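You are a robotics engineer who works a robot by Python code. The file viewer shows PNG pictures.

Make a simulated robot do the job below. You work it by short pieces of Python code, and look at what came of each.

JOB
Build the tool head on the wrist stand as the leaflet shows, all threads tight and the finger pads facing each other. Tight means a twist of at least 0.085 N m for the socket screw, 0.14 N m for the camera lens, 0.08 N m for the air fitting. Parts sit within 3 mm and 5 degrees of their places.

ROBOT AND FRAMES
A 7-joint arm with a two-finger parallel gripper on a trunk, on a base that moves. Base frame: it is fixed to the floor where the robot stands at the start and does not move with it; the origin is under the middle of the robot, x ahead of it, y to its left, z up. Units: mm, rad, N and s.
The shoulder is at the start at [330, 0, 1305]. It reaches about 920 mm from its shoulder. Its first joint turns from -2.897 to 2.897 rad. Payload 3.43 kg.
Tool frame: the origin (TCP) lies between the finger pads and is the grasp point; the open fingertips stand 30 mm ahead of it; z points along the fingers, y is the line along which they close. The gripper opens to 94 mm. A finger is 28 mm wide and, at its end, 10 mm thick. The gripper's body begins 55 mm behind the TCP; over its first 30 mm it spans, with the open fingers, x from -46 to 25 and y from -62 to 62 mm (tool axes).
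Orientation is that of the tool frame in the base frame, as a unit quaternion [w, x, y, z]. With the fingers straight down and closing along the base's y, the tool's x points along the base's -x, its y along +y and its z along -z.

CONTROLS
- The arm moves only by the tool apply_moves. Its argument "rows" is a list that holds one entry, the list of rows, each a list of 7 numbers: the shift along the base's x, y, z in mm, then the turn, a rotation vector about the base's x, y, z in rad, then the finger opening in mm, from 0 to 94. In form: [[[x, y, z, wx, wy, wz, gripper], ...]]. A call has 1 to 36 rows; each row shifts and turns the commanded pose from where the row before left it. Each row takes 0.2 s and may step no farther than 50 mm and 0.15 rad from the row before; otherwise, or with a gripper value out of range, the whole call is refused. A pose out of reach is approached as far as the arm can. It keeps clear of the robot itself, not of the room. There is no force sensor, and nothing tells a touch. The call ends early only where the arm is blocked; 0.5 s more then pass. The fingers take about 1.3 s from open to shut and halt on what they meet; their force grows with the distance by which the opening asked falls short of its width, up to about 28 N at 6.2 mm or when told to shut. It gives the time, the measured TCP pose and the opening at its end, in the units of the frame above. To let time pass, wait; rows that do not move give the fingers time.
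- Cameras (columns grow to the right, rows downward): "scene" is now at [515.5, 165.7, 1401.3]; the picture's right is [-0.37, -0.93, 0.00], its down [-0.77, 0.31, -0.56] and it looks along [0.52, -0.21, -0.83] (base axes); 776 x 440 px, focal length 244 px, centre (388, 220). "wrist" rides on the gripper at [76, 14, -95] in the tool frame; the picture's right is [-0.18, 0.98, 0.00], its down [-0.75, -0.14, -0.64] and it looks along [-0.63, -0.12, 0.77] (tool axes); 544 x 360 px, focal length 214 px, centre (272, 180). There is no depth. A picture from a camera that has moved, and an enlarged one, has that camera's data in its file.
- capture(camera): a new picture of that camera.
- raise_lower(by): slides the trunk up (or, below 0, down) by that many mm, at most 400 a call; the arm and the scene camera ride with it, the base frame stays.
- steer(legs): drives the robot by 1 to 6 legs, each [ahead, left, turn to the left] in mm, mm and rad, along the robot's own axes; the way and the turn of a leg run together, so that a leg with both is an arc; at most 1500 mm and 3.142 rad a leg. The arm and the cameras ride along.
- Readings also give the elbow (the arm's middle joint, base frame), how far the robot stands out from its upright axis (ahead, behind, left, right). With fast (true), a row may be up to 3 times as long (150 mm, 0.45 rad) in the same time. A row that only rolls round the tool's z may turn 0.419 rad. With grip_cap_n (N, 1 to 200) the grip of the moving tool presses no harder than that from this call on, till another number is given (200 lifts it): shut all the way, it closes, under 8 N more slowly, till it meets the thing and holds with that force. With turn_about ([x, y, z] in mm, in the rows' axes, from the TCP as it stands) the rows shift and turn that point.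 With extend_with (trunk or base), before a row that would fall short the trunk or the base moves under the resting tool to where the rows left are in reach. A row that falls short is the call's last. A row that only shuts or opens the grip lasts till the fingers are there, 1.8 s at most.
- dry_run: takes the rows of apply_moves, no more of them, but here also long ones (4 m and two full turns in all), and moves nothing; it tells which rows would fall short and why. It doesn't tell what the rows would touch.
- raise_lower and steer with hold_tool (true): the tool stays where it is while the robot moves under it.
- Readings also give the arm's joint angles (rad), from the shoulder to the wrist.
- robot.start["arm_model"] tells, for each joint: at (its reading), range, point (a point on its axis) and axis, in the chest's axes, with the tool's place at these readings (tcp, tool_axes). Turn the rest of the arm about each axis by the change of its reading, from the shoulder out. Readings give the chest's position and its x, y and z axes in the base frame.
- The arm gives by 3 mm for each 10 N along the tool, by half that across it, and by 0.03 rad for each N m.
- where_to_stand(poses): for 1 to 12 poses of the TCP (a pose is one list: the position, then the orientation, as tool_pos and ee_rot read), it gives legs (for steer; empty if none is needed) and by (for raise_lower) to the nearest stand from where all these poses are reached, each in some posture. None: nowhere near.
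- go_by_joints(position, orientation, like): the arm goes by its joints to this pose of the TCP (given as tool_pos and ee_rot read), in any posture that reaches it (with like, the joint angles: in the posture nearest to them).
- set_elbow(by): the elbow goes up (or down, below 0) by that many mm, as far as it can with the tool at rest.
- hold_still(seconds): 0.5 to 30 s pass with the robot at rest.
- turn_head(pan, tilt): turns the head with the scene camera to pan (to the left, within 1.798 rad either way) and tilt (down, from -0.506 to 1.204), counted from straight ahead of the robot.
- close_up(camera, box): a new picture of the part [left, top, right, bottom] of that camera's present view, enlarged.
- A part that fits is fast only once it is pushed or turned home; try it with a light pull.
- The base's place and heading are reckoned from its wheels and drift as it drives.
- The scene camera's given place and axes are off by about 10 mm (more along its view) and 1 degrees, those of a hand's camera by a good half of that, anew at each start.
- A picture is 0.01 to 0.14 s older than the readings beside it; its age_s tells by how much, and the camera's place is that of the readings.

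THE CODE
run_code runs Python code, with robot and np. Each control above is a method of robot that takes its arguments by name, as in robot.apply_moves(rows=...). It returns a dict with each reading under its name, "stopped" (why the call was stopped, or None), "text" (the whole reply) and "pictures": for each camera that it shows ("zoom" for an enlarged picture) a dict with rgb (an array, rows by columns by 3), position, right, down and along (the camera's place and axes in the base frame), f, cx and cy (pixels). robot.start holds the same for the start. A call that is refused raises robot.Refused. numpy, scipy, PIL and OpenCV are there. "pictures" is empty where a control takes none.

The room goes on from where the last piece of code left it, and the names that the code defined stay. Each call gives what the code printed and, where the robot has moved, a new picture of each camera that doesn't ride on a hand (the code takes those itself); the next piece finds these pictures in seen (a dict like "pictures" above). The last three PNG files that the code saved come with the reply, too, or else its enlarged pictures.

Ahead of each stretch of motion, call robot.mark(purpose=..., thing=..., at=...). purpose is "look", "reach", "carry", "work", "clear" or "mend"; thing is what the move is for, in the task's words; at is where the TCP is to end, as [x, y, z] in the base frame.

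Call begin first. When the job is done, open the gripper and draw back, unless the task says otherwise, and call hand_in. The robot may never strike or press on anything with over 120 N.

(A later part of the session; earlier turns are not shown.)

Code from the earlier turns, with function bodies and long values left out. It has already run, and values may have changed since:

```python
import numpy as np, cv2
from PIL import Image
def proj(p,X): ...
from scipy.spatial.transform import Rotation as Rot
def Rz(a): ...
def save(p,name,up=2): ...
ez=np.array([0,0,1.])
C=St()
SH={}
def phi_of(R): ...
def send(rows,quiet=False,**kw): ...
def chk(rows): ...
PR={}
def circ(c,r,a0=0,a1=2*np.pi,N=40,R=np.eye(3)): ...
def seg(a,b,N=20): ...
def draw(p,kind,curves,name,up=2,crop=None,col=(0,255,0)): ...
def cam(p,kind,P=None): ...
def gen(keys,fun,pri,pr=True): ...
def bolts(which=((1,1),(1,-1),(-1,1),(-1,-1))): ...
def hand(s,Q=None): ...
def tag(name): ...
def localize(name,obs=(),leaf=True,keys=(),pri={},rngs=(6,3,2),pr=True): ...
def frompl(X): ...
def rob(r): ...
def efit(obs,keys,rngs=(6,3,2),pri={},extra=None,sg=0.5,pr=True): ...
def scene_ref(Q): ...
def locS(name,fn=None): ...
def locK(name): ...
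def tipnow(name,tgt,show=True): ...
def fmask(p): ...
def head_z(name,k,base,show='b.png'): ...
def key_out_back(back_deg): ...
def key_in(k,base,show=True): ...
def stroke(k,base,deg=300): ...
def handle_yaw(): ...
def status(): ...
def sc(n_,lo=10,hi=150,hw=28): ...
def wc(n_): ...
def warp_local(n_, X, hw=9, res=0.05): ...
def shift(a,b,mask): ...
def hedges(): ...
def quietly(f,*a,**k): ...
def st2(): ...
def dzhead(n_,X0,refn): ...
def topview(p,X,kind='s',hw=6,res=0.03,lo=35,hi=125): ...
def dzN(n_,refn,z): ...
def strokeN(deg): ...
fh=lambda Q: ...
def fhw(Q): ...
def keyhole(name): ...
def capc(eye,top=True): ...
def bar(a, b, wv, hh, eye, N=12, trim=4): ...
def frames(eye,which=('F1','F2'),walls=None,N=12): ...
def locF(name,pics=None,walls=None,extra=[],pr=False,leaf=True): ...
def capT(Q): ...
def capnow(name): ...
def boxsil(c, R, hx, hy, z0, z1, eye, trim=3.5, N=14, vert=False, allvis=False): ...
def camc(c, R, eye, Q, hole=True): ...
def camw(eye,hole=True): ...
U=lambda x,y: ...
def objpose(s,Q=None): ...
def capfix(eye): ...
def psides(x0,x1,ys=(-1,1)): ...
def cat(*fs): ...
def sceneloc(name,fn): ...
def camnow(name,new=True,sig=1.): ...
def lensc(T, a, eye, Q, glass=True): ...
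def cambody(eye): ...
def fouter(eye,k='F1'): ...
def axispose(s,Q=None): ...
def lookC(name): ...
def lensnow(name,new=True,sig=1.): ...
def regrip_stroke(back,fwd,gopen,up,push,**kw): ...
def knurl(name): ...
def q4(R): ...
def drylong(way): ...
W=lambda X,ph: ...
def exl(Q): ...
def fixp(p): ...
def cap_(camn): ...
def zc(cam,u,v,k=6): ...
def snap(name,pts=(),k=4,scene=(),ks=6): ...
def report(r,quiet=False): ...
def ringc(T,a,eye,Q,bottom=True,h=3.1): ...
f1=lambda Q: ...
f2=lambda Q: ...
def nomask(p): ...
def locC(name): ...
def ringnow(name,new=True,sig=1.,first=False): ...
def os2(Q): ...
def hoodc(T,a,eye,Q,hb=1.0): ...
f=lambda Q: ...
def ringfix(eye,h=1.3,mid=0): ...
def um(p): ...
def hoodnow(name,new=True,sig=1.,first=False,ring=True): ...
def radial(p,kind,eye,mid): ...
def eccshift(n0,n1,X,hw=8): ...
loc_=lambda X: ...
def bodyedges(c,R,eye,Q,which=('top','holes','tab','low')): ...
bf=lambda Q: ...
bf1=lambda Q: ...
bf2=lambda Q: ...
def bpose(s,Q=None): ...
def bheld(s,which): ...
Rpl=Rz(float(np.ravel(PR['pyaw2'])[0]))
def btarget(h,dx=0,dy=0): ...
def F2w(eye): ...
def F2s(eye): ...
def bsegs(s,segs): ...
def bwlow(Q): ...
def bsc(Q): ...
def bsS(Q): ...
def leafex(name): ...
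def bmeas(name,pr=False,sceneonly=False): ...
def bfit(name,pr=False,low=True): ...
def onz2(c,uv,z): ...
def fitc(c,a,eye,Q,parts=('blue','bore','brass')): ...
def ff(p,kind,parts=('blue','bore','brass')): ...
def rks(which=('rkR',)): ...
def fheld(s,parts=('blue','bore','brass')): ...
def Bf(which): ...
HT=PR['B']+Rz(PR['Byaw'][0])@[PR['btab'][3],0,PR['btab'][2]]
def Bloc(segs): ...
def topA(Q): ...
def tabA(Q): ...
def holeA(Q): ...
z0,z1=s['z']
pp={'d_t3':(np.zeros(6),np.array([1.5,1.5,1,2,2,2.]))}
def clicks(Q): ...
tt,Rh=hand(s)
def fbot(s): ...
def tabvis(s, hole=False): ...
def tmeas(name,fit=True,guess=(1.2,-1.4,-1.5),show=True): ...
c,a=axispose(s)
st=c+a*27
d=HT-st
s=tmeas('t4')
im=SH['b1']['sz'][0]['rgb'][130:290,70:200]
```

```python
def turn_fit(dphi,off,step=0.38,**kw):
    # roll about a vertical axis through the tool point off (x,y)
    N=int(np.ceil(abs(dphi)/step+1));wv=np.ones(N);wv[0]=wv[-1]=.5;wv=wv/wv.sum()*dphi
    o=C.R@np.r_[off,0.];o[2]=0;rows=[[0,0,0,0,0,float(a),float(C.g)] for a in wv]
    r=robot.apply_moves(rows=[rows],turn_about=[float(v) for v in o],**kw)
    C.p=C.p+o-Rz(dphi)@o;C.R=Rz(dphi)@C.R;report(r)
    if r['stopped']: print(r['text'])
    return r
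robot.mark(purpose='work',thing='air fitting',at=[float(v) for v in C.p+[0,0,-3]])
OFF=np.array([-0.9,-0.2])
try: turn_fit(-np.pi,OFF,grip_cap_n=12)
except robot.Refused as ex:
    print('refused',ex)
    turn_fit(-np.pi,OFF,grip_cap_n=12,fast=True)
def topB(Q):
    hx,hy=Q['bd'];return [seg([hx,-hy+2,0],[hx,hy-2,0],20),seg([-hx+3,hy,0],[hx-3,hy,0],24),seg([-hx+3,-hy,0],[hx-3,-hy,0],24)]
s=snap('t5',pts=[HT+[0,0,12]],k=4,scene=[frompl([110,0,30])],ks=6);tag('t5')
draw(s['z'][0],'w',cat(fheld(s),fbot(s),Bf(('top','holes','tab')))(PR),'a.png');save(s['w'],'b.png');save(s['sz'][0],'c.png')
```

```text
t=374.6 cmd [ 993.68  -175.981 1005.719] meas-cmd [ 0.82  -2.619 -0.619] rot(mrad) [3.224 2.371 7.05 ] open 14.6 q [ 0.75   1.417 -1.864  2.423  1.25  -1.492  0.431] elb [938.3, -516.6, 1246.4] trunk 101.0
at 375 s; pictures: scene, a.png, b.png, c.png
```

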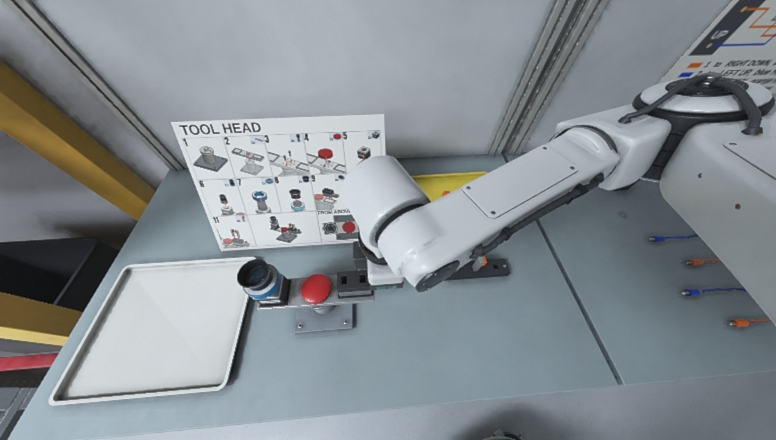

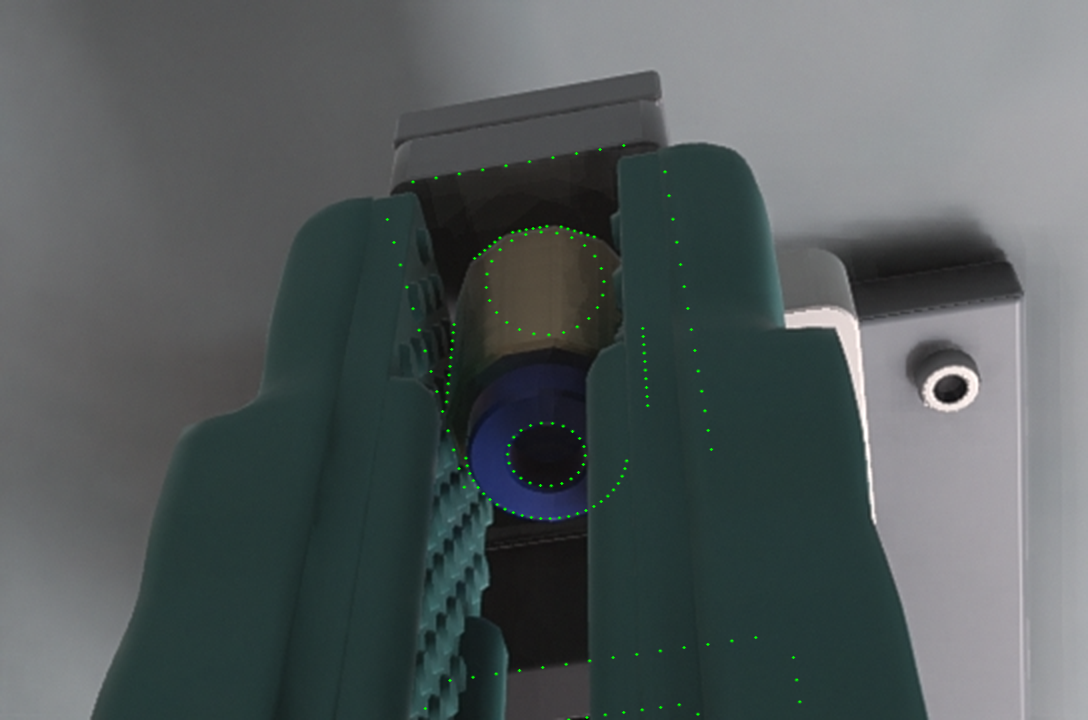

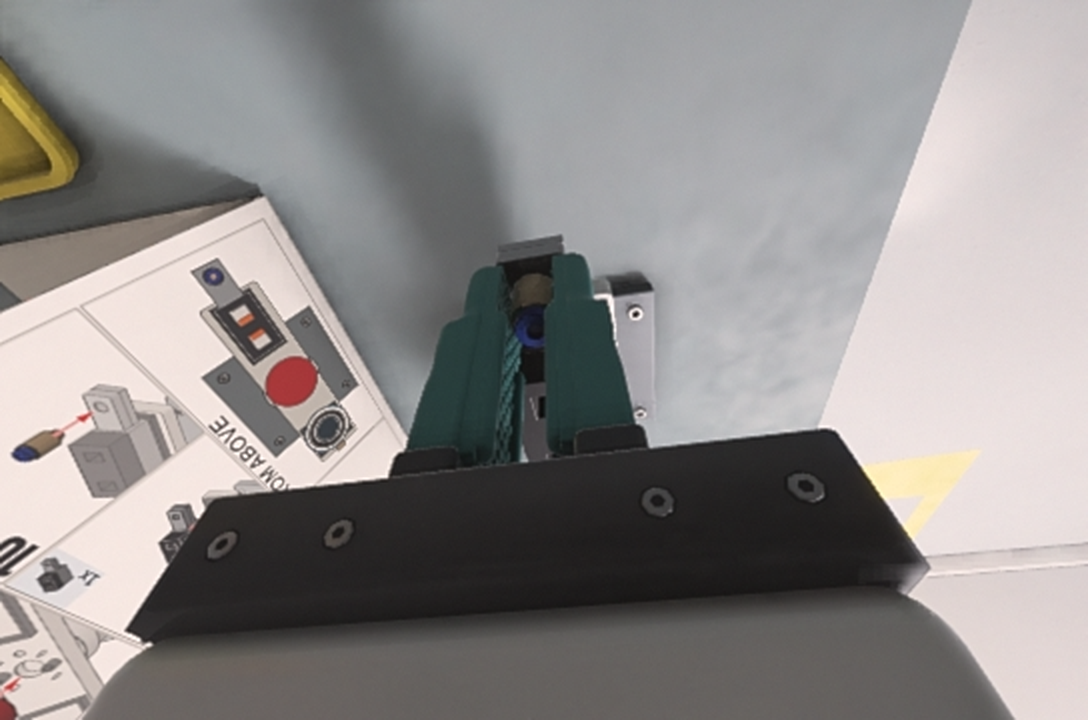

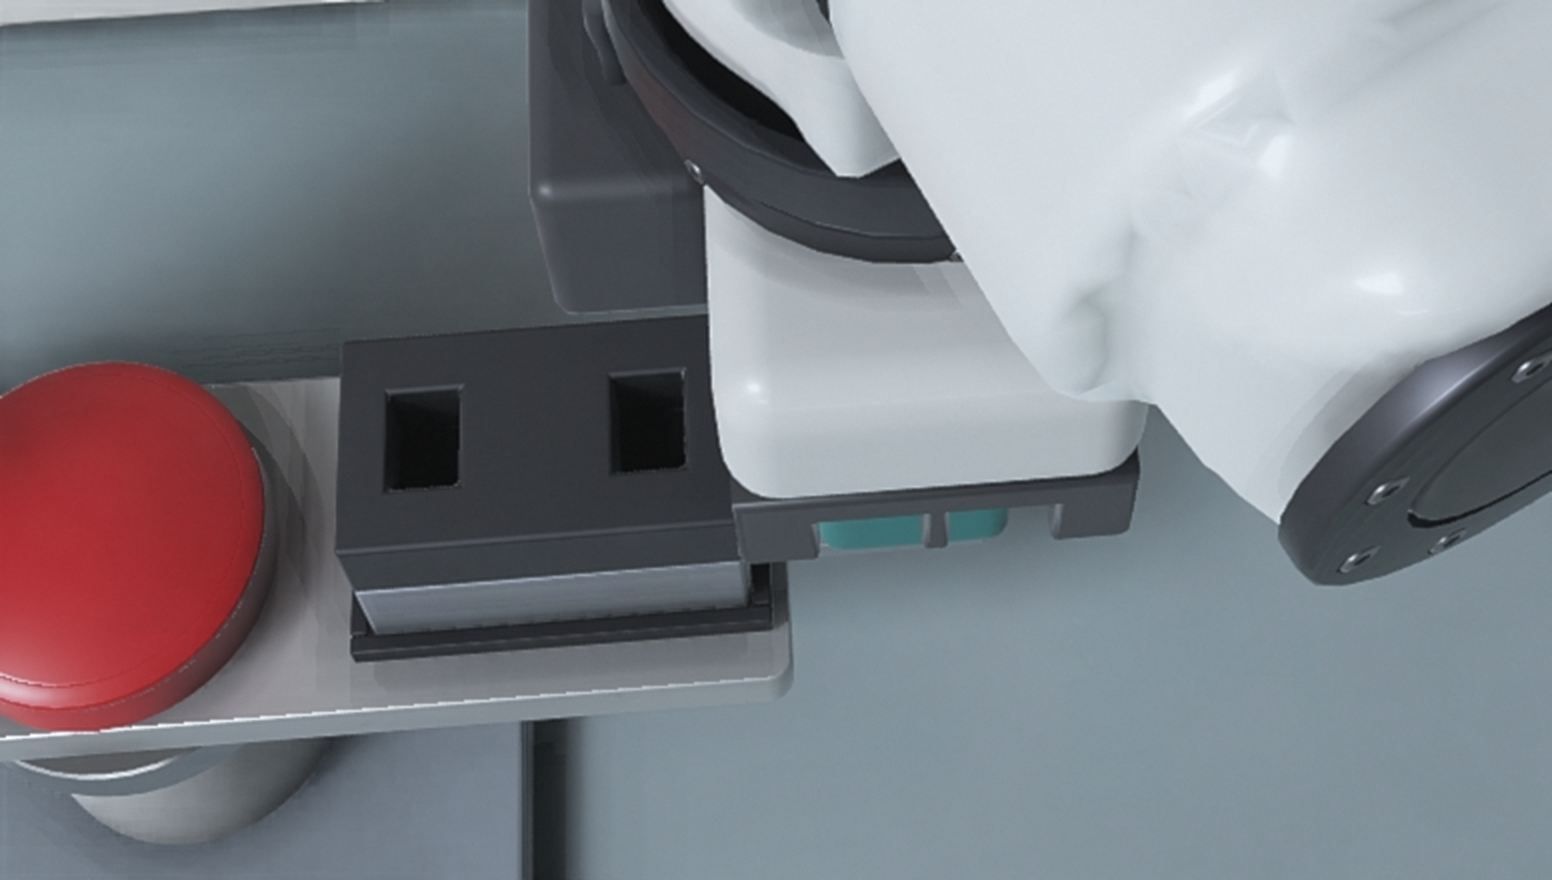

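```python
def tabE(Q):
    x1,ty,tz,xh,rh=Q['btab'];return [seg([x1,-ty+3,tz],[x1,ty-3,tz],14)]
def tfit(name,obs,fit=True):
    s=SH[name];z0=s['z'][0];PR['d_'+name]=np.zeros(6)
    localize(name,obs,pr=False,rngs=(5,3,2))
    if fit: efit([(z0,'w',cat(fheld(s,('blue','bore')),fbot(s)))],['op','oa'],rngs=(4,2),pri={'op':(PR['op'].copy(),np.array([.1,.15,1])),'oa':(PR['oa'].copy(),np.ones(2)*.01)},pr=False)
    t_,R_=hand(s);c,a=axispose(s);sh=c+a*21.5
    print('phi %.2f'%phi_of(R_),'shoulder-hole (plate)',Rpl.T@(sh-HT),'op',PR['op'],'oa',PR['oa'])
s=SH['t5'];z0=s['z'][0]
tfit('t5',[(z0,'w',cat(Bloc(tabE),bolts()))])
draw(z0,'w',cat(fheld(s),fbot(s),Bloc(tabE),bolts())(PR),'a.png')
```

```text
leaf pts 35 d [ 0.206  0.122 -0.261 -0.65  -2.492  2.812] hand [ 994.505 -178.163 1004.683] hand-cmd [ 0.824 -2.182 -1.035] rot [ 6.201 -2.04   9.355]
phi 1.58 shoulder-hole (plate) [-0.09  -0.203  4.241] op [-1.264 -0.102 12.732] oa [ 0.003 -0.005]
at 375 s; pictures: a.png
```

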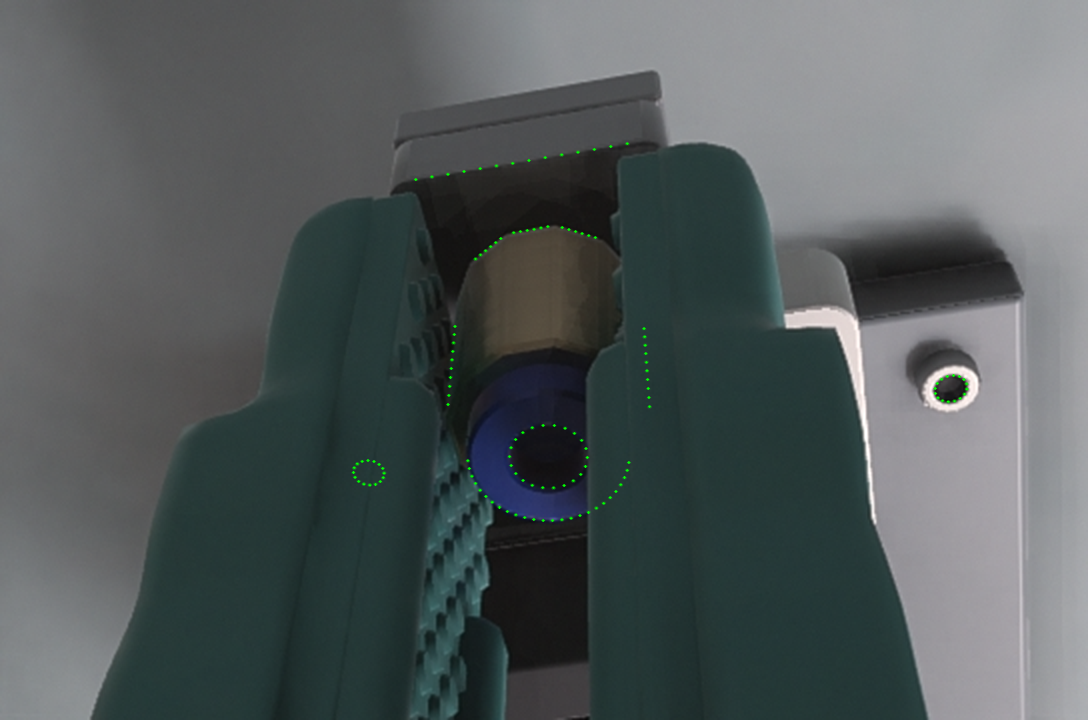

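```python
OFF=np.array([-1.1,-0.2])
send([[0,0,-1.0,0,0,0,0]],quiet=True)
turn_fit(-2.2,OFF)
s=snap('t6',pts=[HT+[0,0,12]],k=4,scene=[frompl([110,0,30])],ks=6);tag('t6')
localize('t6',pr=False)
draw(s['z'][0],'w',cat(fheld(s),fbot(s),Bf(('top','holes','tab')))(PR),'a.png');save(s['w'],'b.png');save(s['sz'][0],'c.png');print(C.r['joints allow a turn about the tool\'s z of'])
```

```text
t=376.6 cmd [ 993.703 -173.988 1004.719] meas-cmd [ 0.197 -1.612  0.581] rot(mrad) [-6.269 -3.564 -1.902] open 14.6 q [ 0.778  1.194 -1.752  2.419  1.183 -1.744  2.576] elb [917.2, -509.7, 1171.0] trunk 101.0 
leaf pts 35 d [ 0.956  0.727  0.645  0.61  -2.699  1.753] hand [ 994.181 -175.365 1004.092] hand-cmd [ 0.478 -1.377 -0.626] rot [-10.14   -5.496  -0.487]
[0.524, -5.76]
at 377 s; pictures: scene, a.png, b.png, c.png
```

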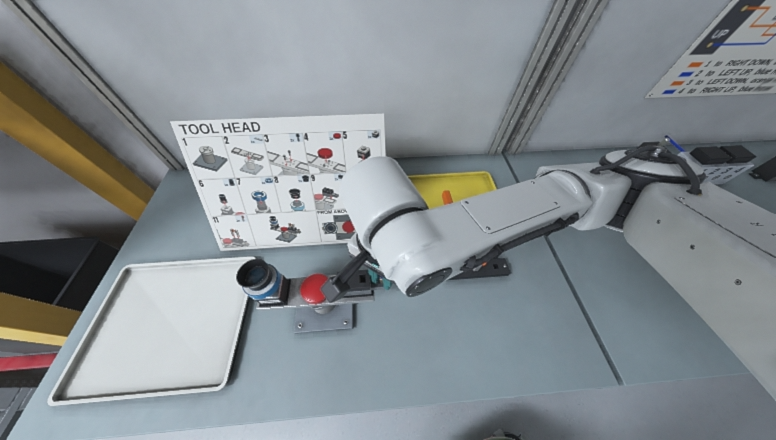

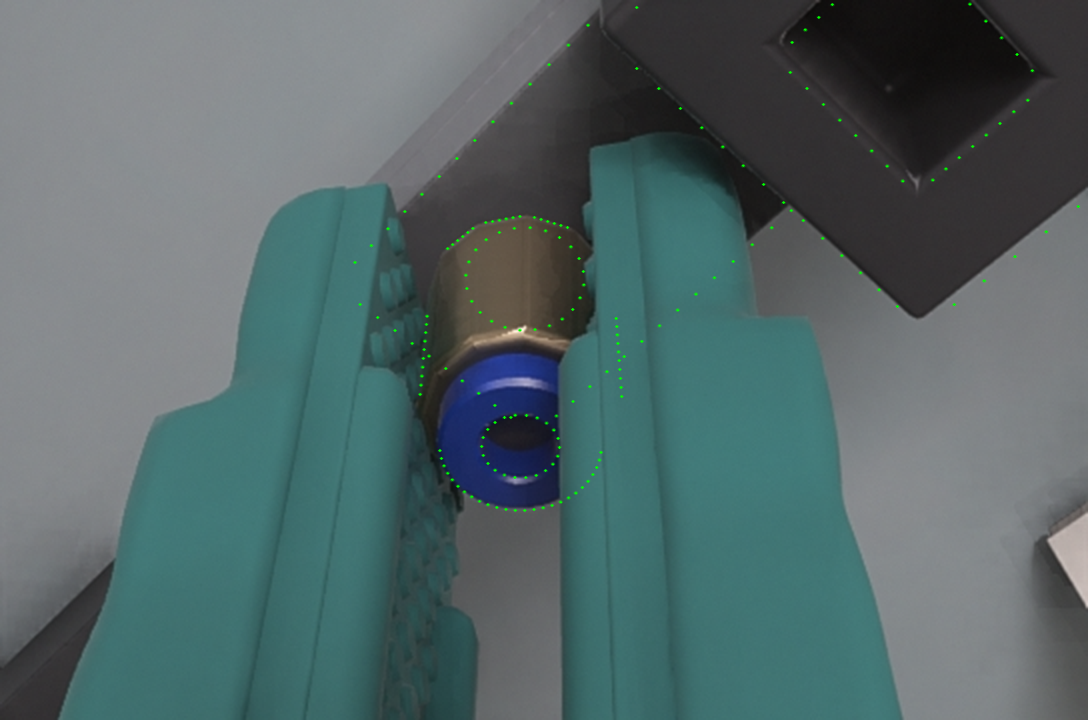

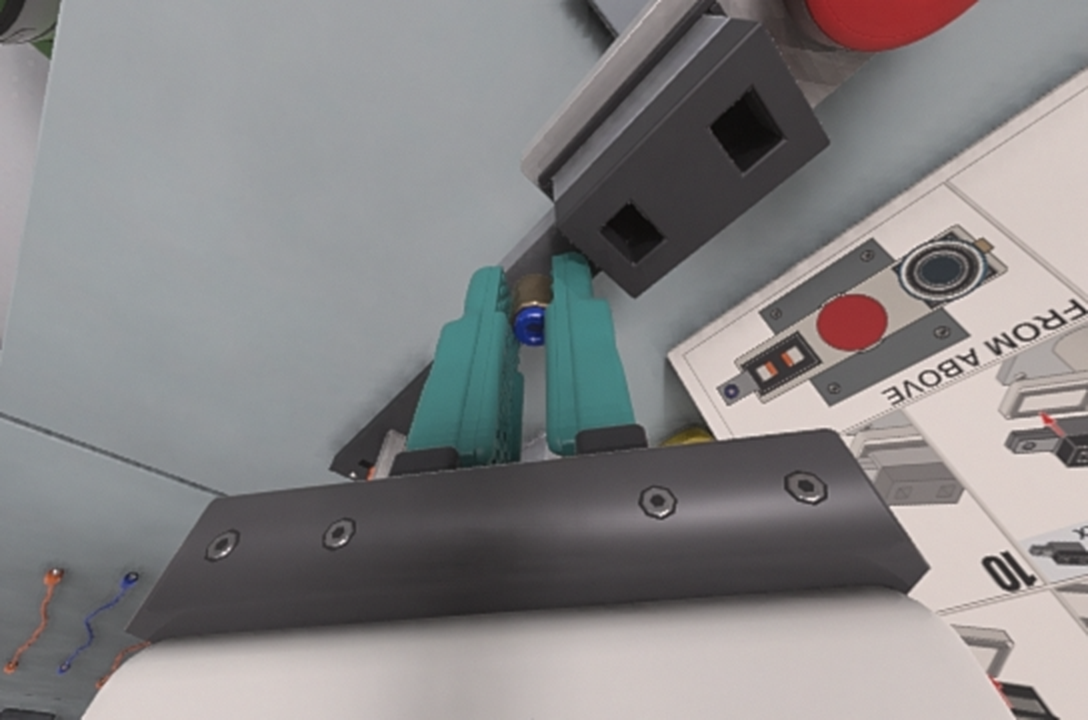

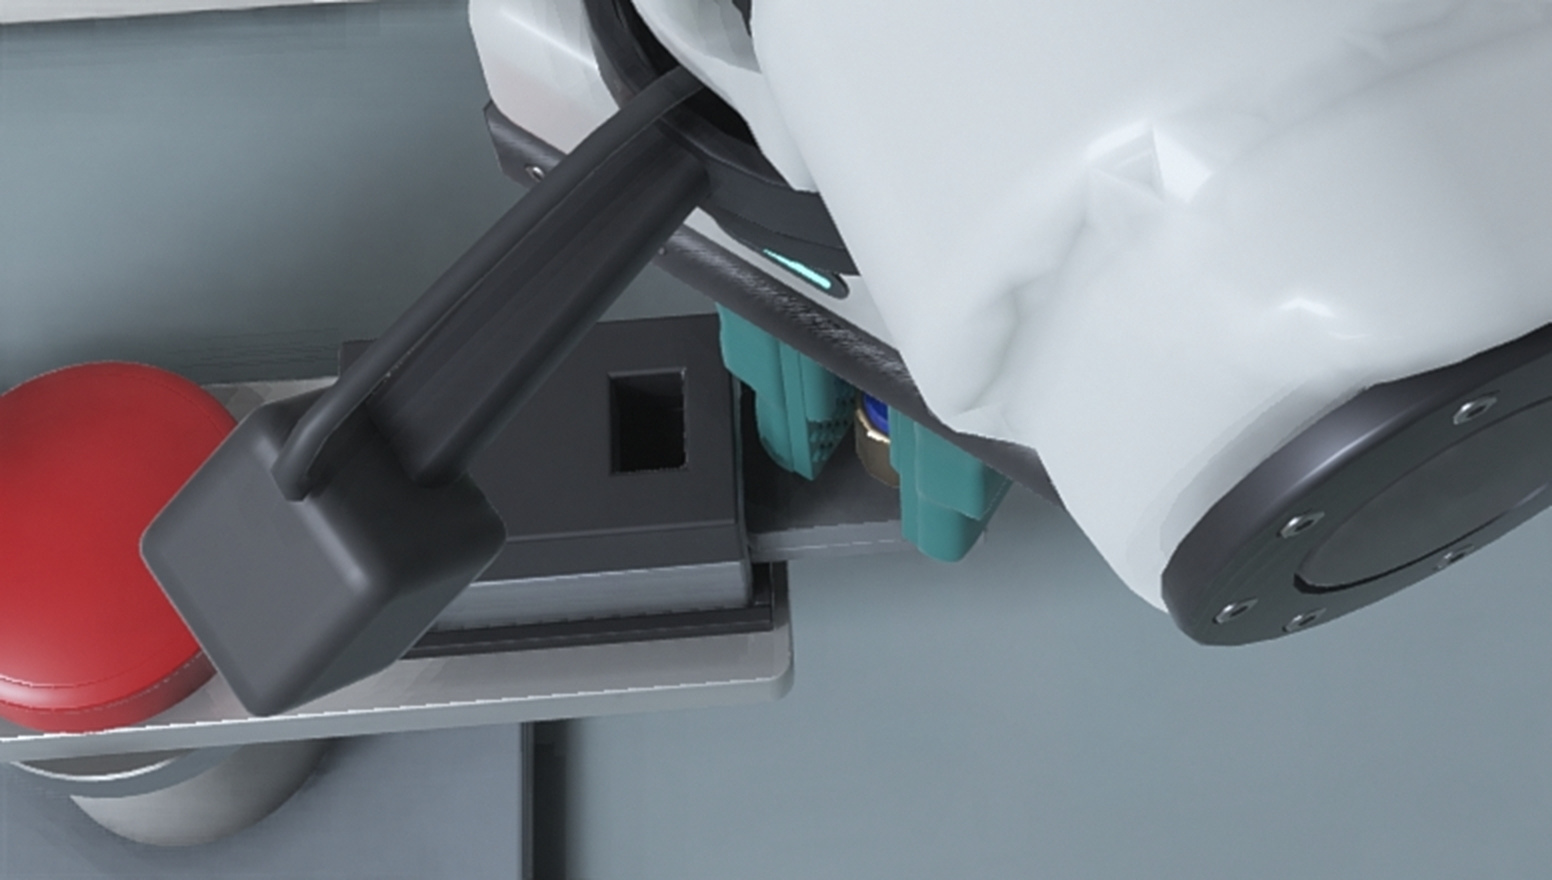

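```python
s=SH['t6'];z1=zc('wrist',345,85,2.6);z1['shot']='d_t6';s['z'].append(z1)
def tabN(Q):
    x1,ty,tz,xh,rh=Q['btab'];return [seg([34,-ty,tz],[50,-ty,tz],14)]
tfit('t6',[(z1,'w',Bf(('top','holes'))),(s['z'][0],'w',Bloc(tabN))])
draw(z1,'w',Bf(('top','holes','tab'))(PR),'a.png');draw(s['z'][0],'w',cat(fheld(s),fbot(s),Bf(('top','holes','tab')))(PR),'b.png')
```

```text
leaf pts 35 d [ 1.587 -0.046  0.721  2.425 -1.216  3.213] hand [ 994.775 -175.917 1003.99 ] hand-cmd [ 1.071 -1.929 -0.729] rot [-8.325 -4.018  0.978]
phi -0.63 shoulder-hole (plate) [0.291 0.279 3.338] op [-1.307 -0.264 12.948] oa [0.002 0.   ]
at 377 s; pictures: a.png, b.png
```

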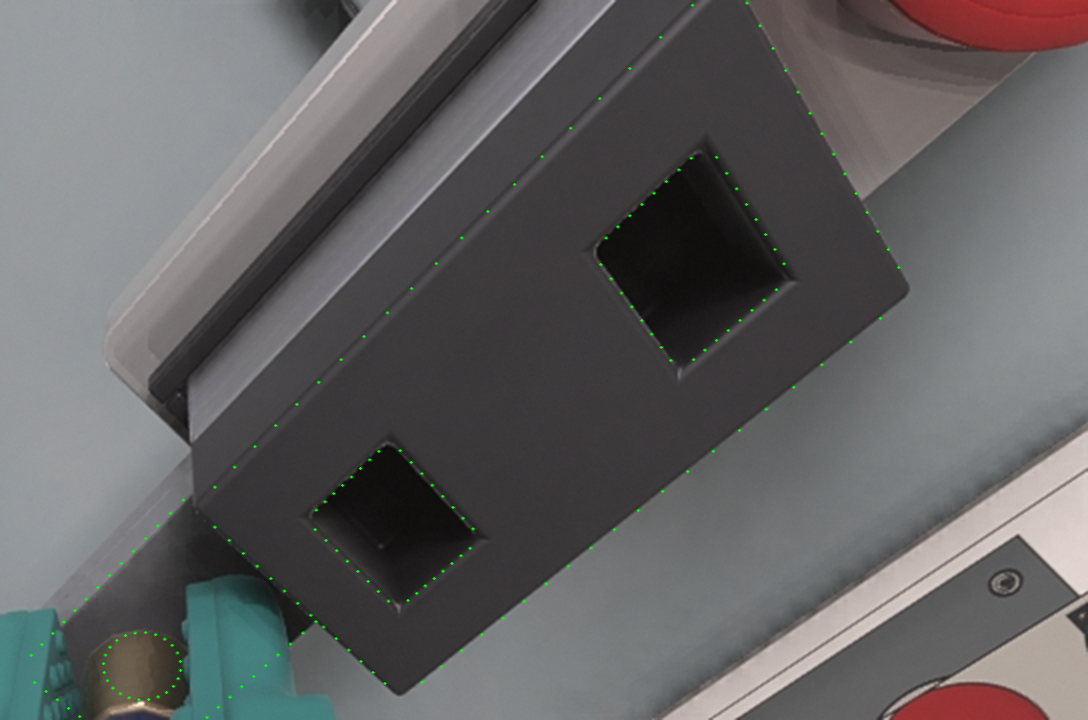

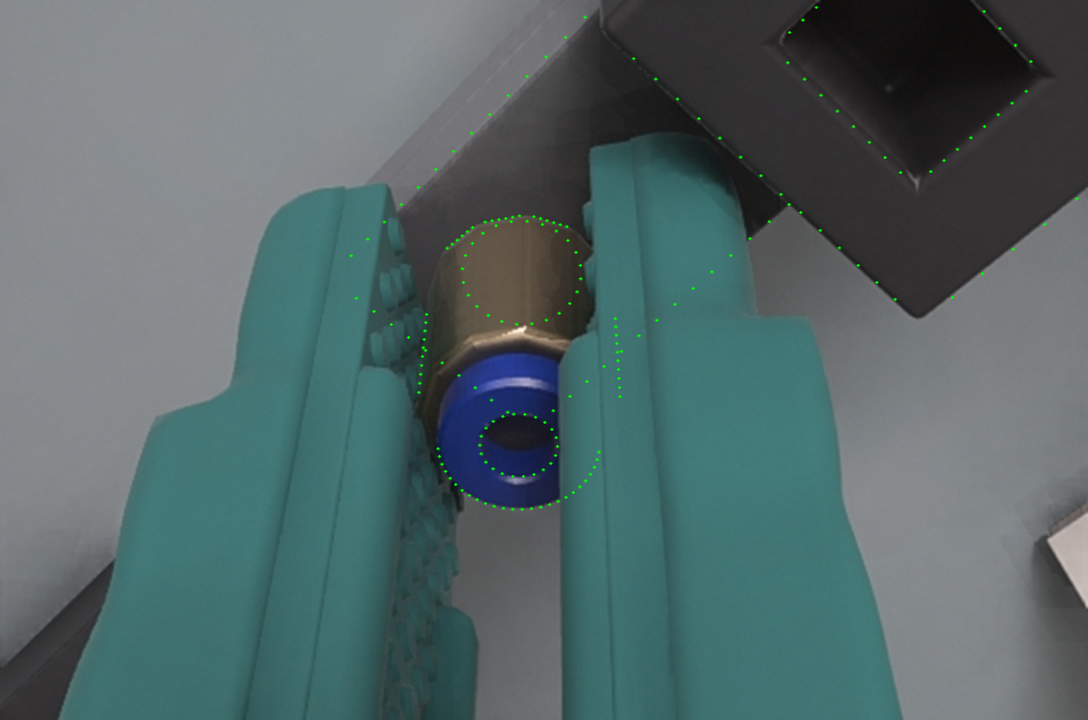

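```python
def fit_back(zgrip,back=np.radians(300),up=15.5,xy=None,gopen=19.5):
    xy=HT[:2]-[1.15,-1.5] if xy is None else xy
    d=np.r_[xy-C.p[:2],0]
    rows=[[0,0,0,0,0,0,gopen],[d[0],d[1],up*.52,0,0,.05,gopen],[0,0,up*.48,0,0,.14,gopen]]
    rest=back-.38;N=int(np.ceil(rest/.41));rows+=[[0,0,0,0,0,rest/N,gopen]]*N
    dz=zgrip-(C.p[2]+up);rows+=[[0,0,dz*.52,0,0,.14,gopen],[0,0,dz*.48,0,0,.05,gopen]]
    return rows
def fit_fwd(fwd,push=.8,follow=.4,step=.38):
    rest=fwd-.28;N=int(np.ceil(rest/step))
    return [[0,0,0,0,0,0,0],[0,0,-push,0,0,-.14,0]]+[[0,0,0,0,0,-rest/N,0]]*N+[[0,0,-follow,0,0,-.14,0]]
rb=fit_back(1005.6);print(chk(rb))
send(rb)
s=snap('t7',pts=[HT+[0,0,12]],k=5);s['z'].append(zc('wrist',*proj(cam(s['w'],'w'),PR['B']+Rpl@[8,0,0]),2.2));tag('t7')
def tloc47(name):
    s=SH[name];dk='d_'+name;z0,z1=s['z'][:2];t_,_=hand(s);PR[dk][:2]=(s['cp']+[1.2,-1.4,0]-t_)[:2]
    efit([(z1,'w',Bloc(topA)),(z1,'w',Bf(('holes',))),(z0,'w',Bloc(tabA))],[dk],rngs=(8,5,3,2),pri={dk:(np.zeros(6),np.array([1.5,1.5,1,2,2,2.]))},pr=False)
    t_,R_=hand(s);print('hand-cmd',t_-s['cp'],'hand-hole',Rpl.T@(t_+30*R_[:,2]-HT))
def ftop(name,h):
    s=SH[name];z0=s['z'][0];PR['ft']=HT+[0,0,21.5+h]
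    efit([(z0,'w',ff(z0,'w'))],['ft'],rngs=(6,3,2),pri={'ft':(PR['ft'].copy(),np.array([.1,.1,3]))},pr=False)
    print('fitting top - seat',Rpl.T@(PR['ft']-HT-[0,0,21.5]))
    draw(z0,'w',cat(ff(z0,'w'),Bloc(topA),Bloc(tabA))(PR),'a.png')
tloc47('t7');ftop('t7',3.3)
```

```text
every row is in reach
t=380.9 cmd [ 994.127 -175.51  1005.6  ] meas-cmd [ 0.173 -2.09  -0.5  ] rot(mrad) [-8.881 -1.05   6.609] open 20.0 q [ 0.648  1.688 -2.033  2.419  1.292 -1.189 -2.513] elb [965.6, -492.3, 1347.3] trunk 101.0 
hand-cmd [ 1.874 -0.757 -0.143] hand-hole [-0.641  0.639  9.24 ]
fitting top - seat [ 0.007 -0.039  4.161]
at 381 s; pictures: scene, a.png
```

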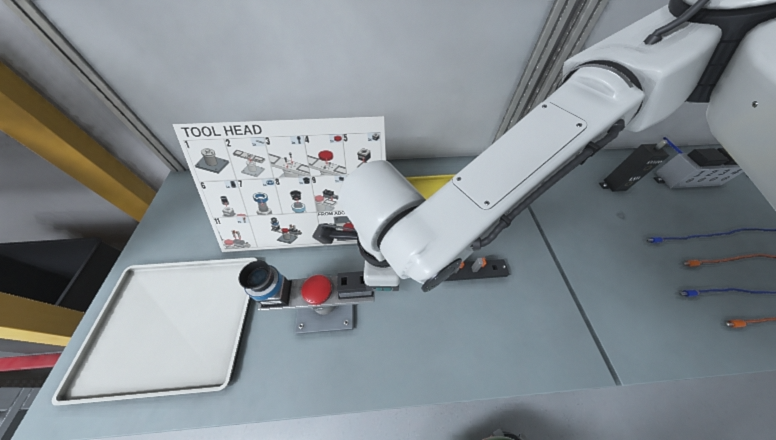

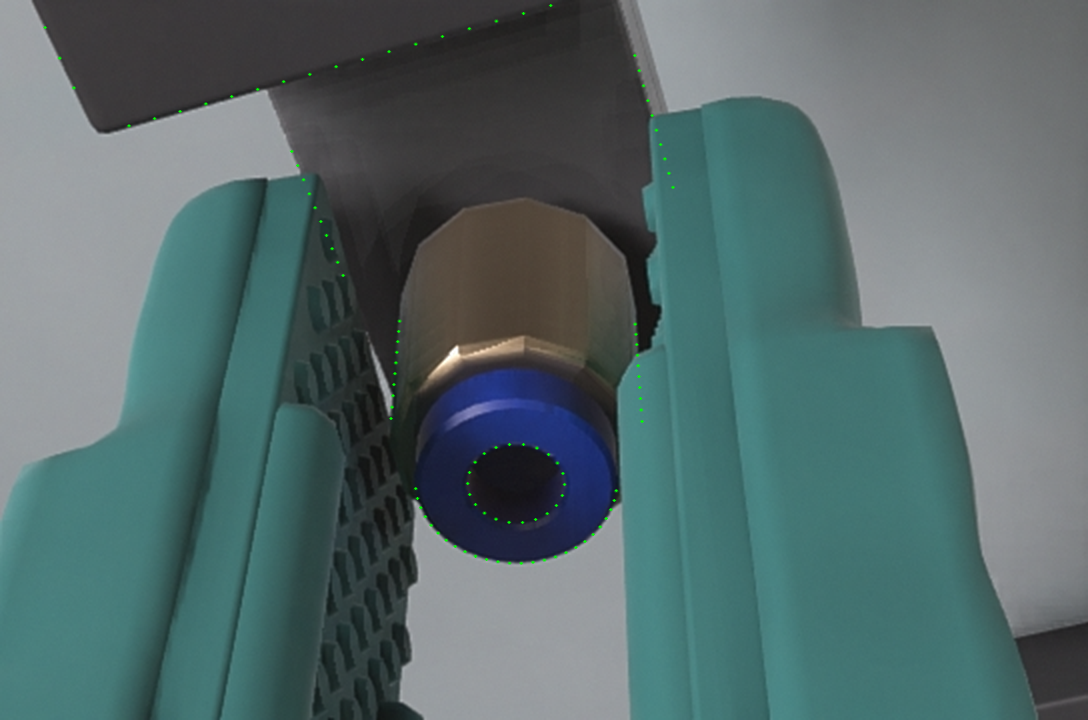

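```python
def ftop2(name,h,pic=None,held=True,show=None):
    s=SH[name];z0=pic or s['z'][0];PR['ft']=HT+[0,0,21.5+h];t_,R_=hand(s)
    def bot(Q):
        cb=Q['ft']-[0,0,21.5];V=[cb+8.0*(R_[:,0]*np.cos(w)+R_[:,1]*np.sin(w)) for w in np.radians(np.array([-45,-15,15,45])+Q['fph'][0])]
        return [seg(V[i]*.85+V[i+1]*.15,V[i]*.15+V[i+1]*.85,6) for i in range(3)]
    out=[]
    for fn in (ff(z0,'w',('blue','bore')),bot):
        PR['ft']=HT+[0,0,21.5+h]
        efit([(z0,'w',fn)],['ft'],rngs=(7,3,2),pri={'ft':(PR['ft'].copy(),np.array([.001,.001,3]))},pr=False);out.append(round(PR['ft'][2]-HT[2]-21.5,2))
    print(name,'height by top, by bottom edge',out)
    if show: draw(z0,'w',cat(ff(z0,'w'),bot)(PR),show)
for k,h in (('t4',4.8),('t5',4.2),('t6',3.4),('t7',4.0)): ftop2(k,h,show='a.png' if k=='t7' else None)
```

```text
t4 height by top, by bottom edge [np.float64(4.9), np.float64(5.23)]
t5 height by top, by bottom edge [np.float64(4.23), np.float64(4.41)]
t6 height by top, by bottom edge [np.float64(3.65), np.float64(4.1)]
t7 height by top, by bottom edge [np.float64(4.18), np.float64(4.47)]
at 381 s; pictures: a.png
```

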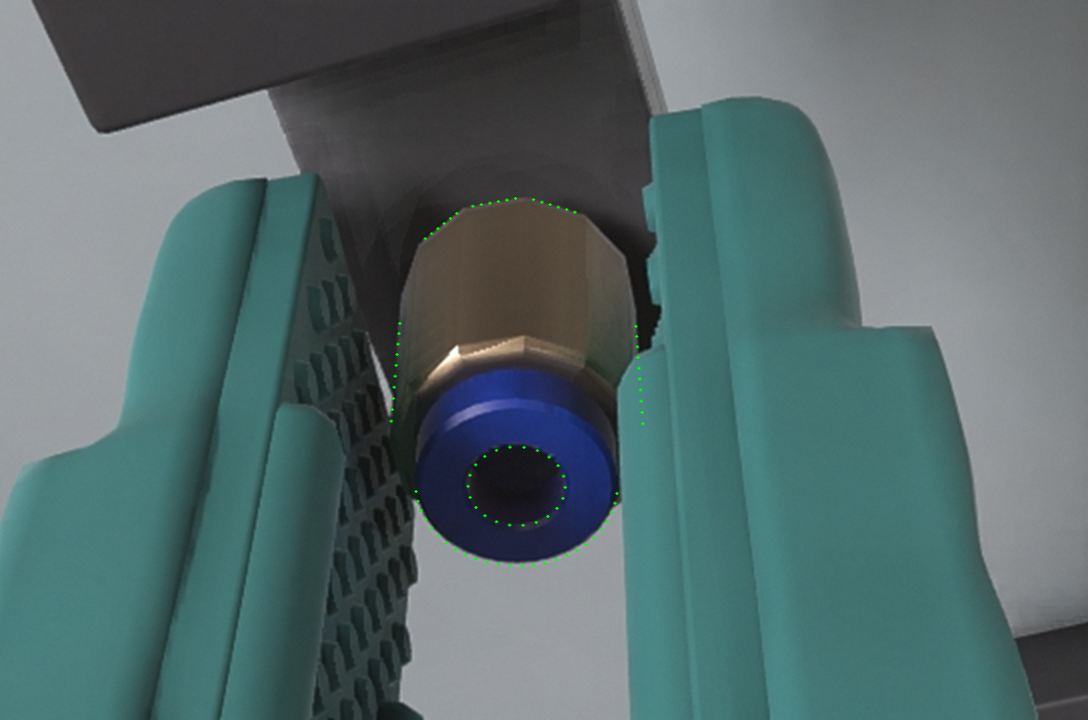

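```python
d=Rpl@np.array([.6,-.6,-.6])
send([list(d)+[0,0,0,19.5]]+fit_fwd(np.radians(300),push=.8,follow=.4),grip_cap_n=12)
def tmeas06(name,h):
    s=snap(name,pts=[HT+[0,0,12]],k=4,scene=[frompl([110,0,30])],ks=6)
    s['z'].append(zc('wrist',345,85,2.6));tag(name);z0,z1=s['z']
    localize(name,pr=False)
    localize(name,[(z1,'w',Bf(('top','holes'))),(z0,'w',Bloc(tabN))],pr=False,rngs=(7,4,2))
    ftop2(name,h,show='a.png');save(s['sz'][0],'b.png');return s
s=tmeas06('t8',3.0)
```

```text
t=385.3 cmd [ 993.378 -175.908 1003.8  ] meas-cmd [ 0.322 -1.792  1.   ] rot(mrad) [-3.582 -2.674  5.253] open 14.7 q [ 0.789  1.157 -1.756  2.414  1.154 -1.765  2.55 ] elb [910.9, -507.8, 1162.6] trunk 96.0 
leaf pts 36 d [ 0.323  0.735 -0.779  0.529  0.687  2.031] hand [ 994.541 -175.904 1003.754] hand-cmd [ 1.163  0.004 -0.046] rot [-6.629 -3.723  6.178]
leaf pts 36 d [ 0.575 -0.006 -0.943  2.099  0.774  3.666] hand [ 994.899 -176.441 1003.477] hand-cmd [ 1.521 -0.533 -0.323] rot [-5.055 -3.645  7.81 ]
t8 height by top, by bottom edge [np.float64(3.02), np.float64(3.37)]
at 385 s; pictures: scene, a.png, b.png
```

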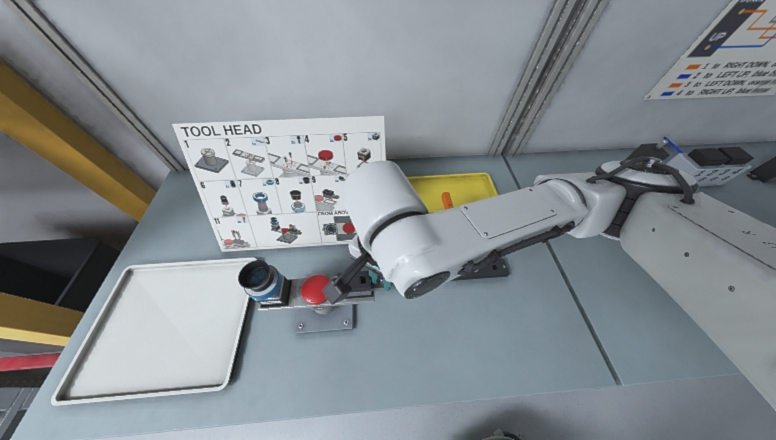

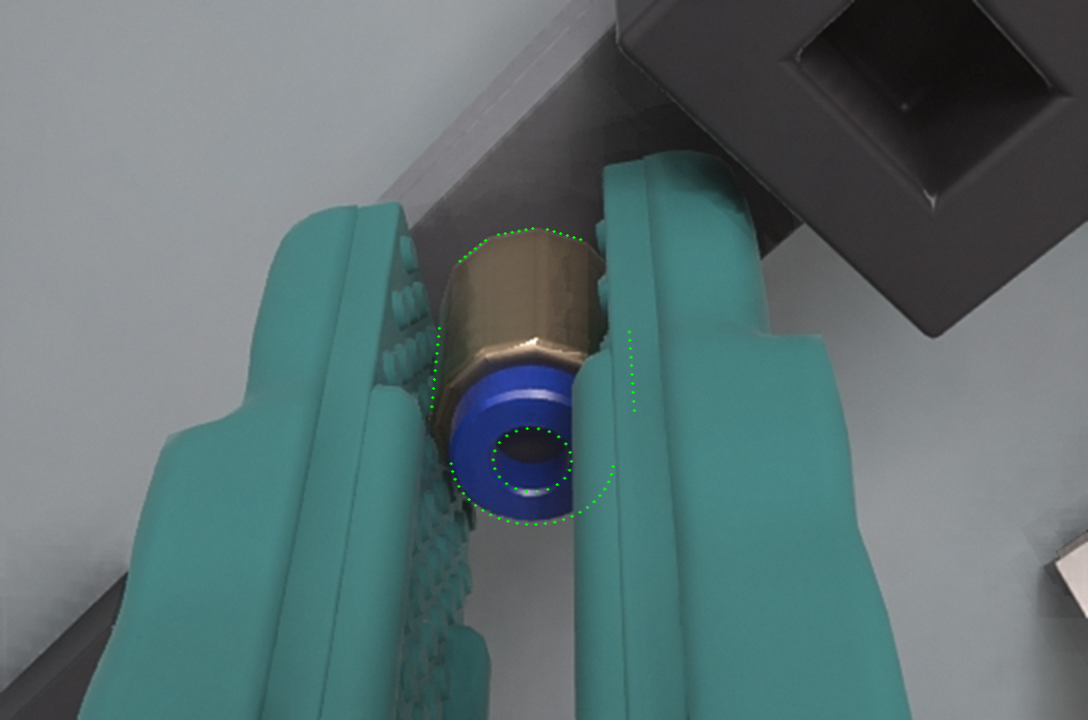

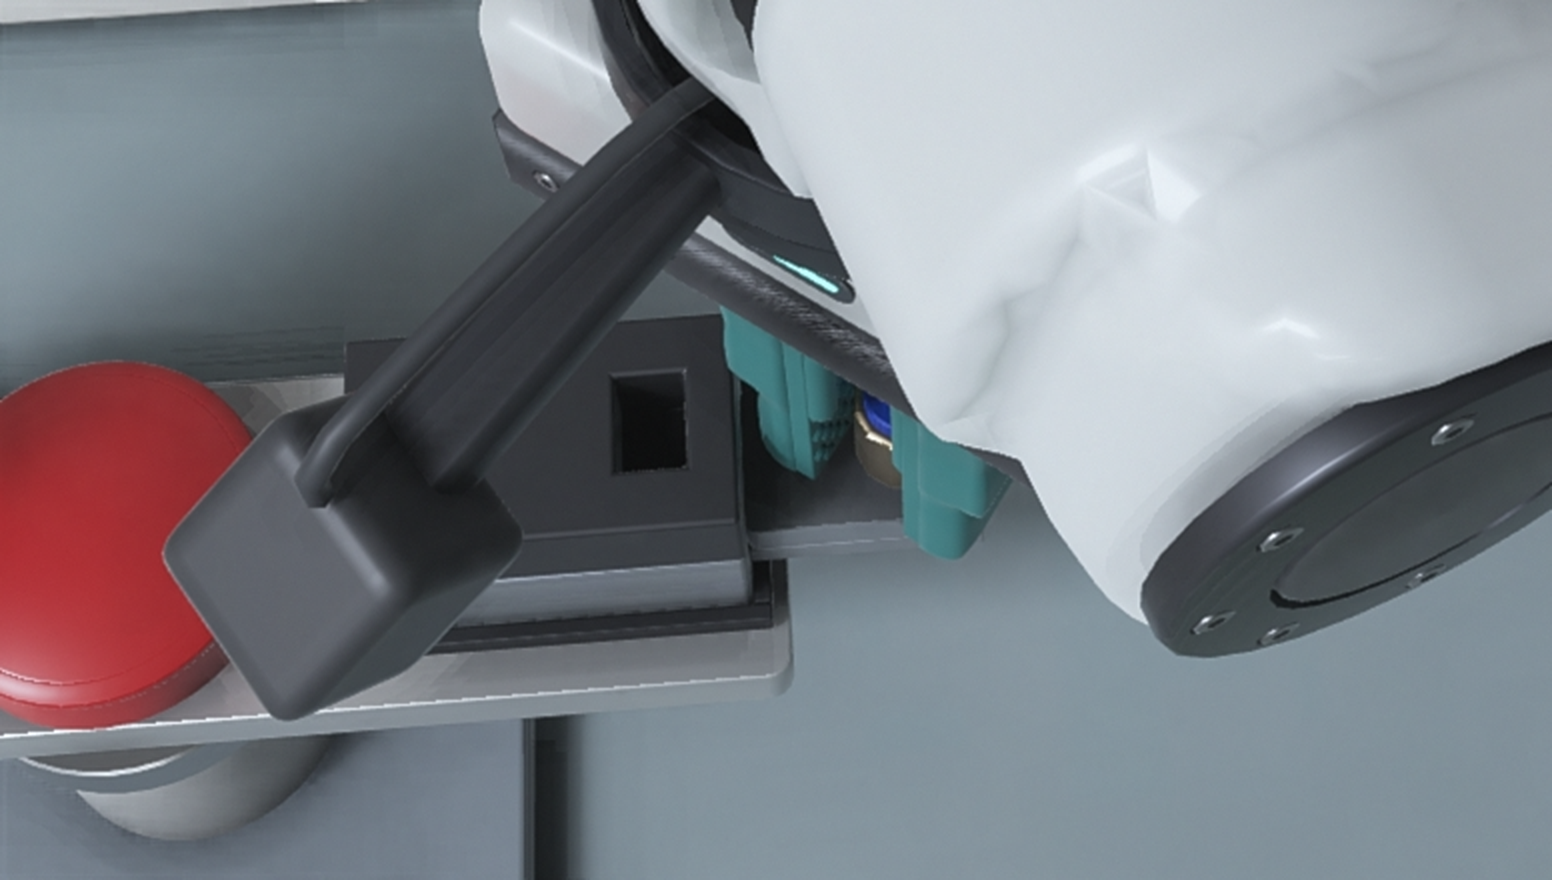

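```python
XY=C.p[:2].copy()+[0.2,0.0]
def stroke(zg,name,h,fwd=np.radians(300),push=.5,follow=.3,cap=12):
    rows=fit_back(zg,xy=XY)+fit_fwd(fwd,push=push,follow=follow)
    print(len(rows));send(rows,grip_cap_n=cap)
    return tmeas06(name,h)
s=stroke(1004.0,'t9',2.4)
print('opening',C.r['opening'])
```

```text
34
t=393.6 cmd [ 993.578 -175.908 1003.2  ] meas-cmd [-0.278 -2.392 -0.3  ] rot(mrad) [-4.49  -8.931  5.253] open 14.7 q [ 0.789  1.19  -1.784  2.414  1.154 -1.721  2.562] elb [913.1, -511.7, 1173.1] trunk 96.0 
leaf pts 36 d [ 0.529  0.168 -0.901 -0.23   0.568  1.009] hand [ 994.531 -176.27  1002.127] hand-cmd [ 0.953 -0.362 -1.073] rot [-4.578 -7.747  6.283]
leaf pts 36 d [ 0.933 -0.237 -1.25   0.357  0.486  1.881] hand [ 995.003 -176.588 1001.74 ] hand-cmd [ 1.425 -0.68  -1.46 ] rot [-3.988 -7.833  7.153]
t9 height by top, by bottom edge [np.float64(2.13), np.float64(2.53)]
opening 14.7
at 394 s; pictures: scene, a.png, b.png
```

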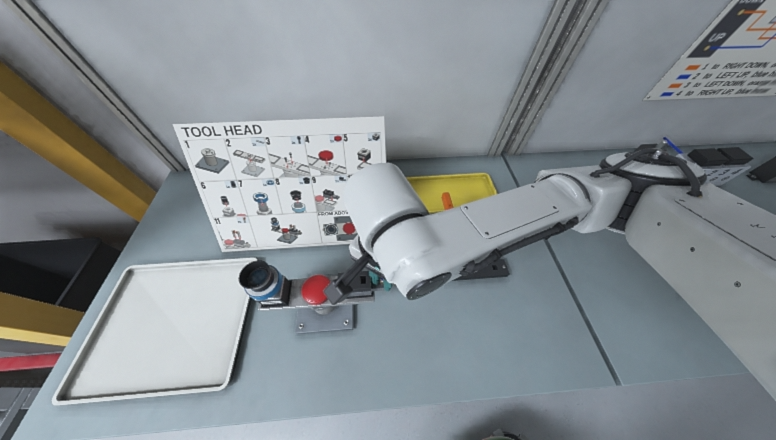

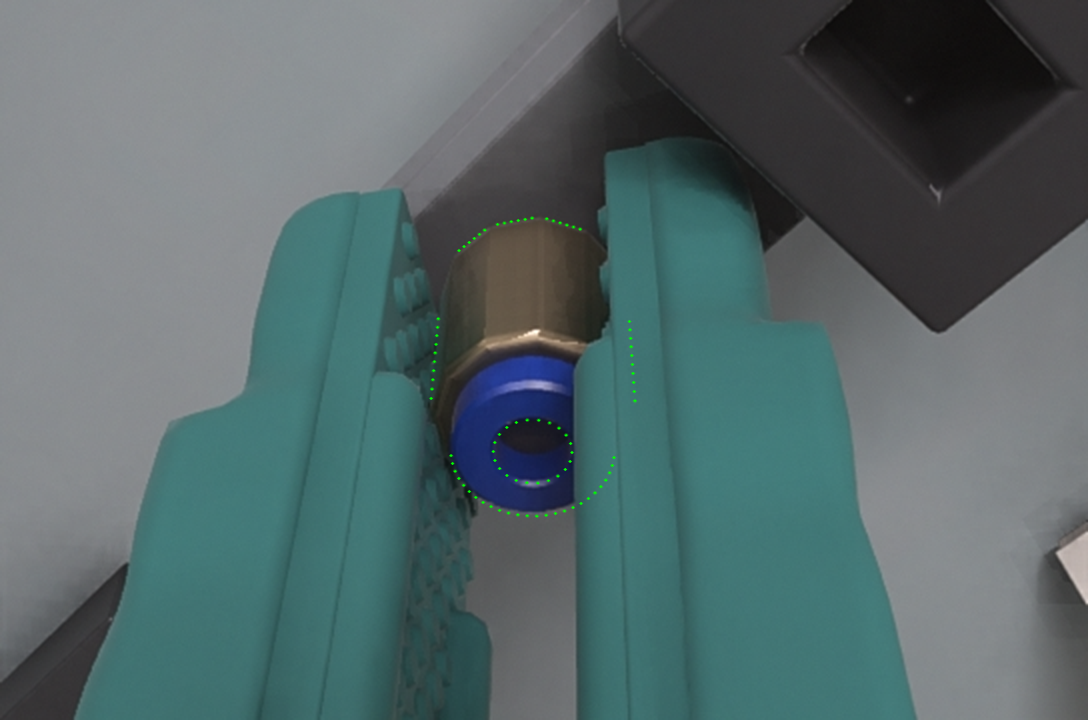

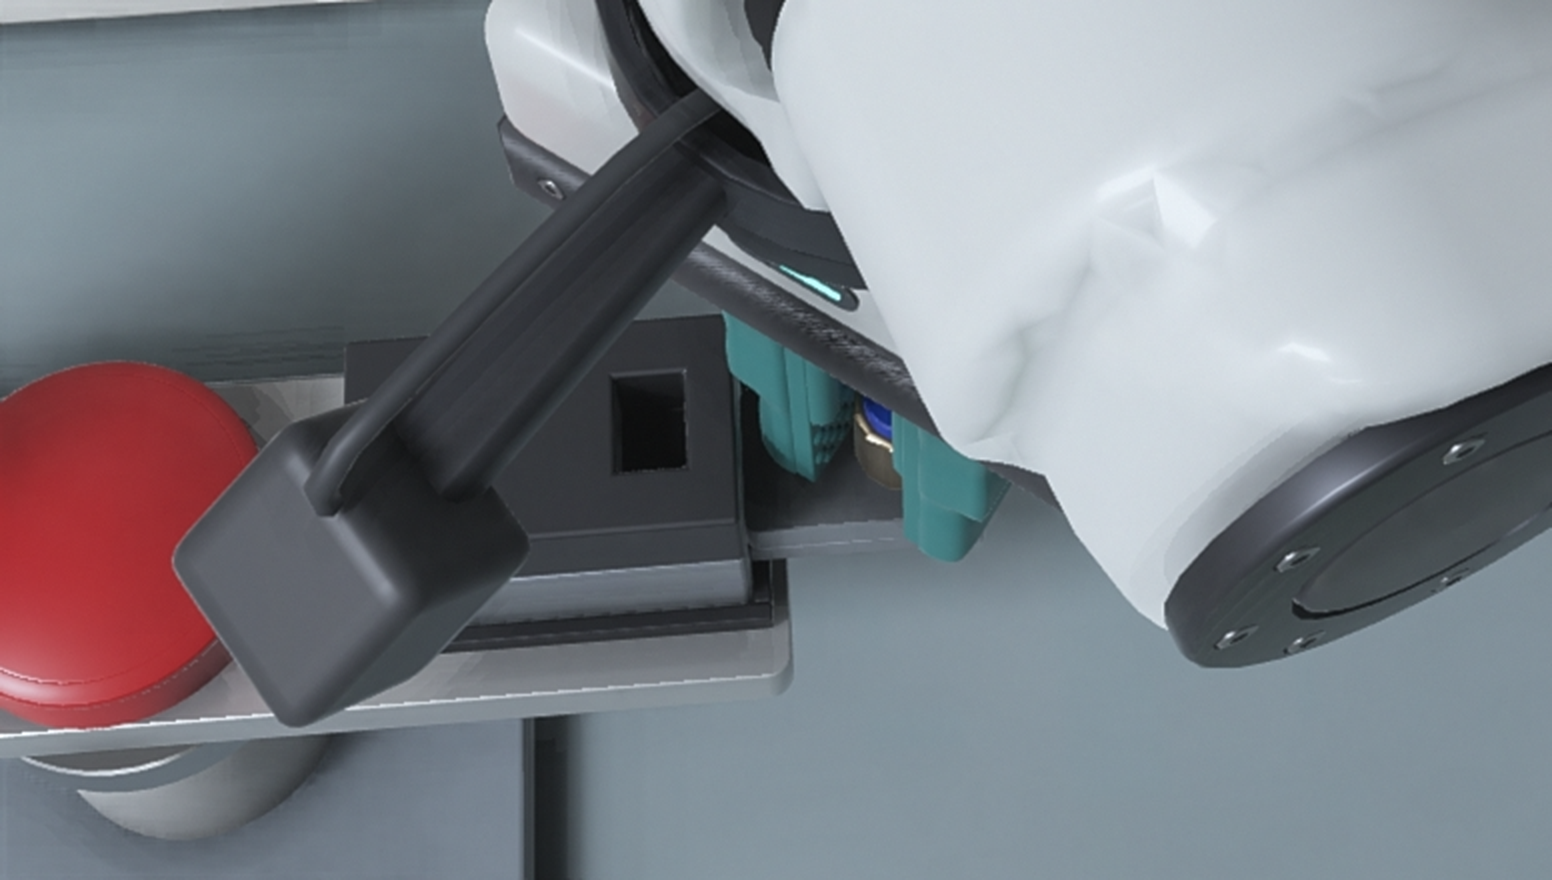

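```python
s=stroke(1003.3,'t10',1.5)
print('opening',C.r['opening'])
```

```text
34
t=402.2 cmd [ 993.578 -175.908 1002.5  ] meas-cmd [ 0.022 -1.692  0.1  ] rot(mrad) [-6.279 -8.036  7.042] open 14.7 q [ 0.794  1.136 -1.761  2.409  1.133 -1.775  2.538] elb [907.1, -509.8, 1157.3] trunk 96.0 
leaf pts 35 d [ 0.447  0.83   0.036  0.368 -0.583  1.984] hand [ 994.988 -176.503 1001.583] hand-cmd [ 1.41  -0.595 -0.917] rot [-7.158 -5.814  7.904]
leaf pts 35 d [ 0.581  0.36  -0.487  1.303 -1.709  2.886] hand [ 995.292 -176.853 1001.035] hand-cmd [ 1.714 -0.946 -1.465] rot [-6.224 -6.946  8.799]
t10 height by top, by bottom edge [np.float64(1.19), np.float64(1.58)]
opening 14.7
at 402 s; pictures: scene, a.png, b.png
```

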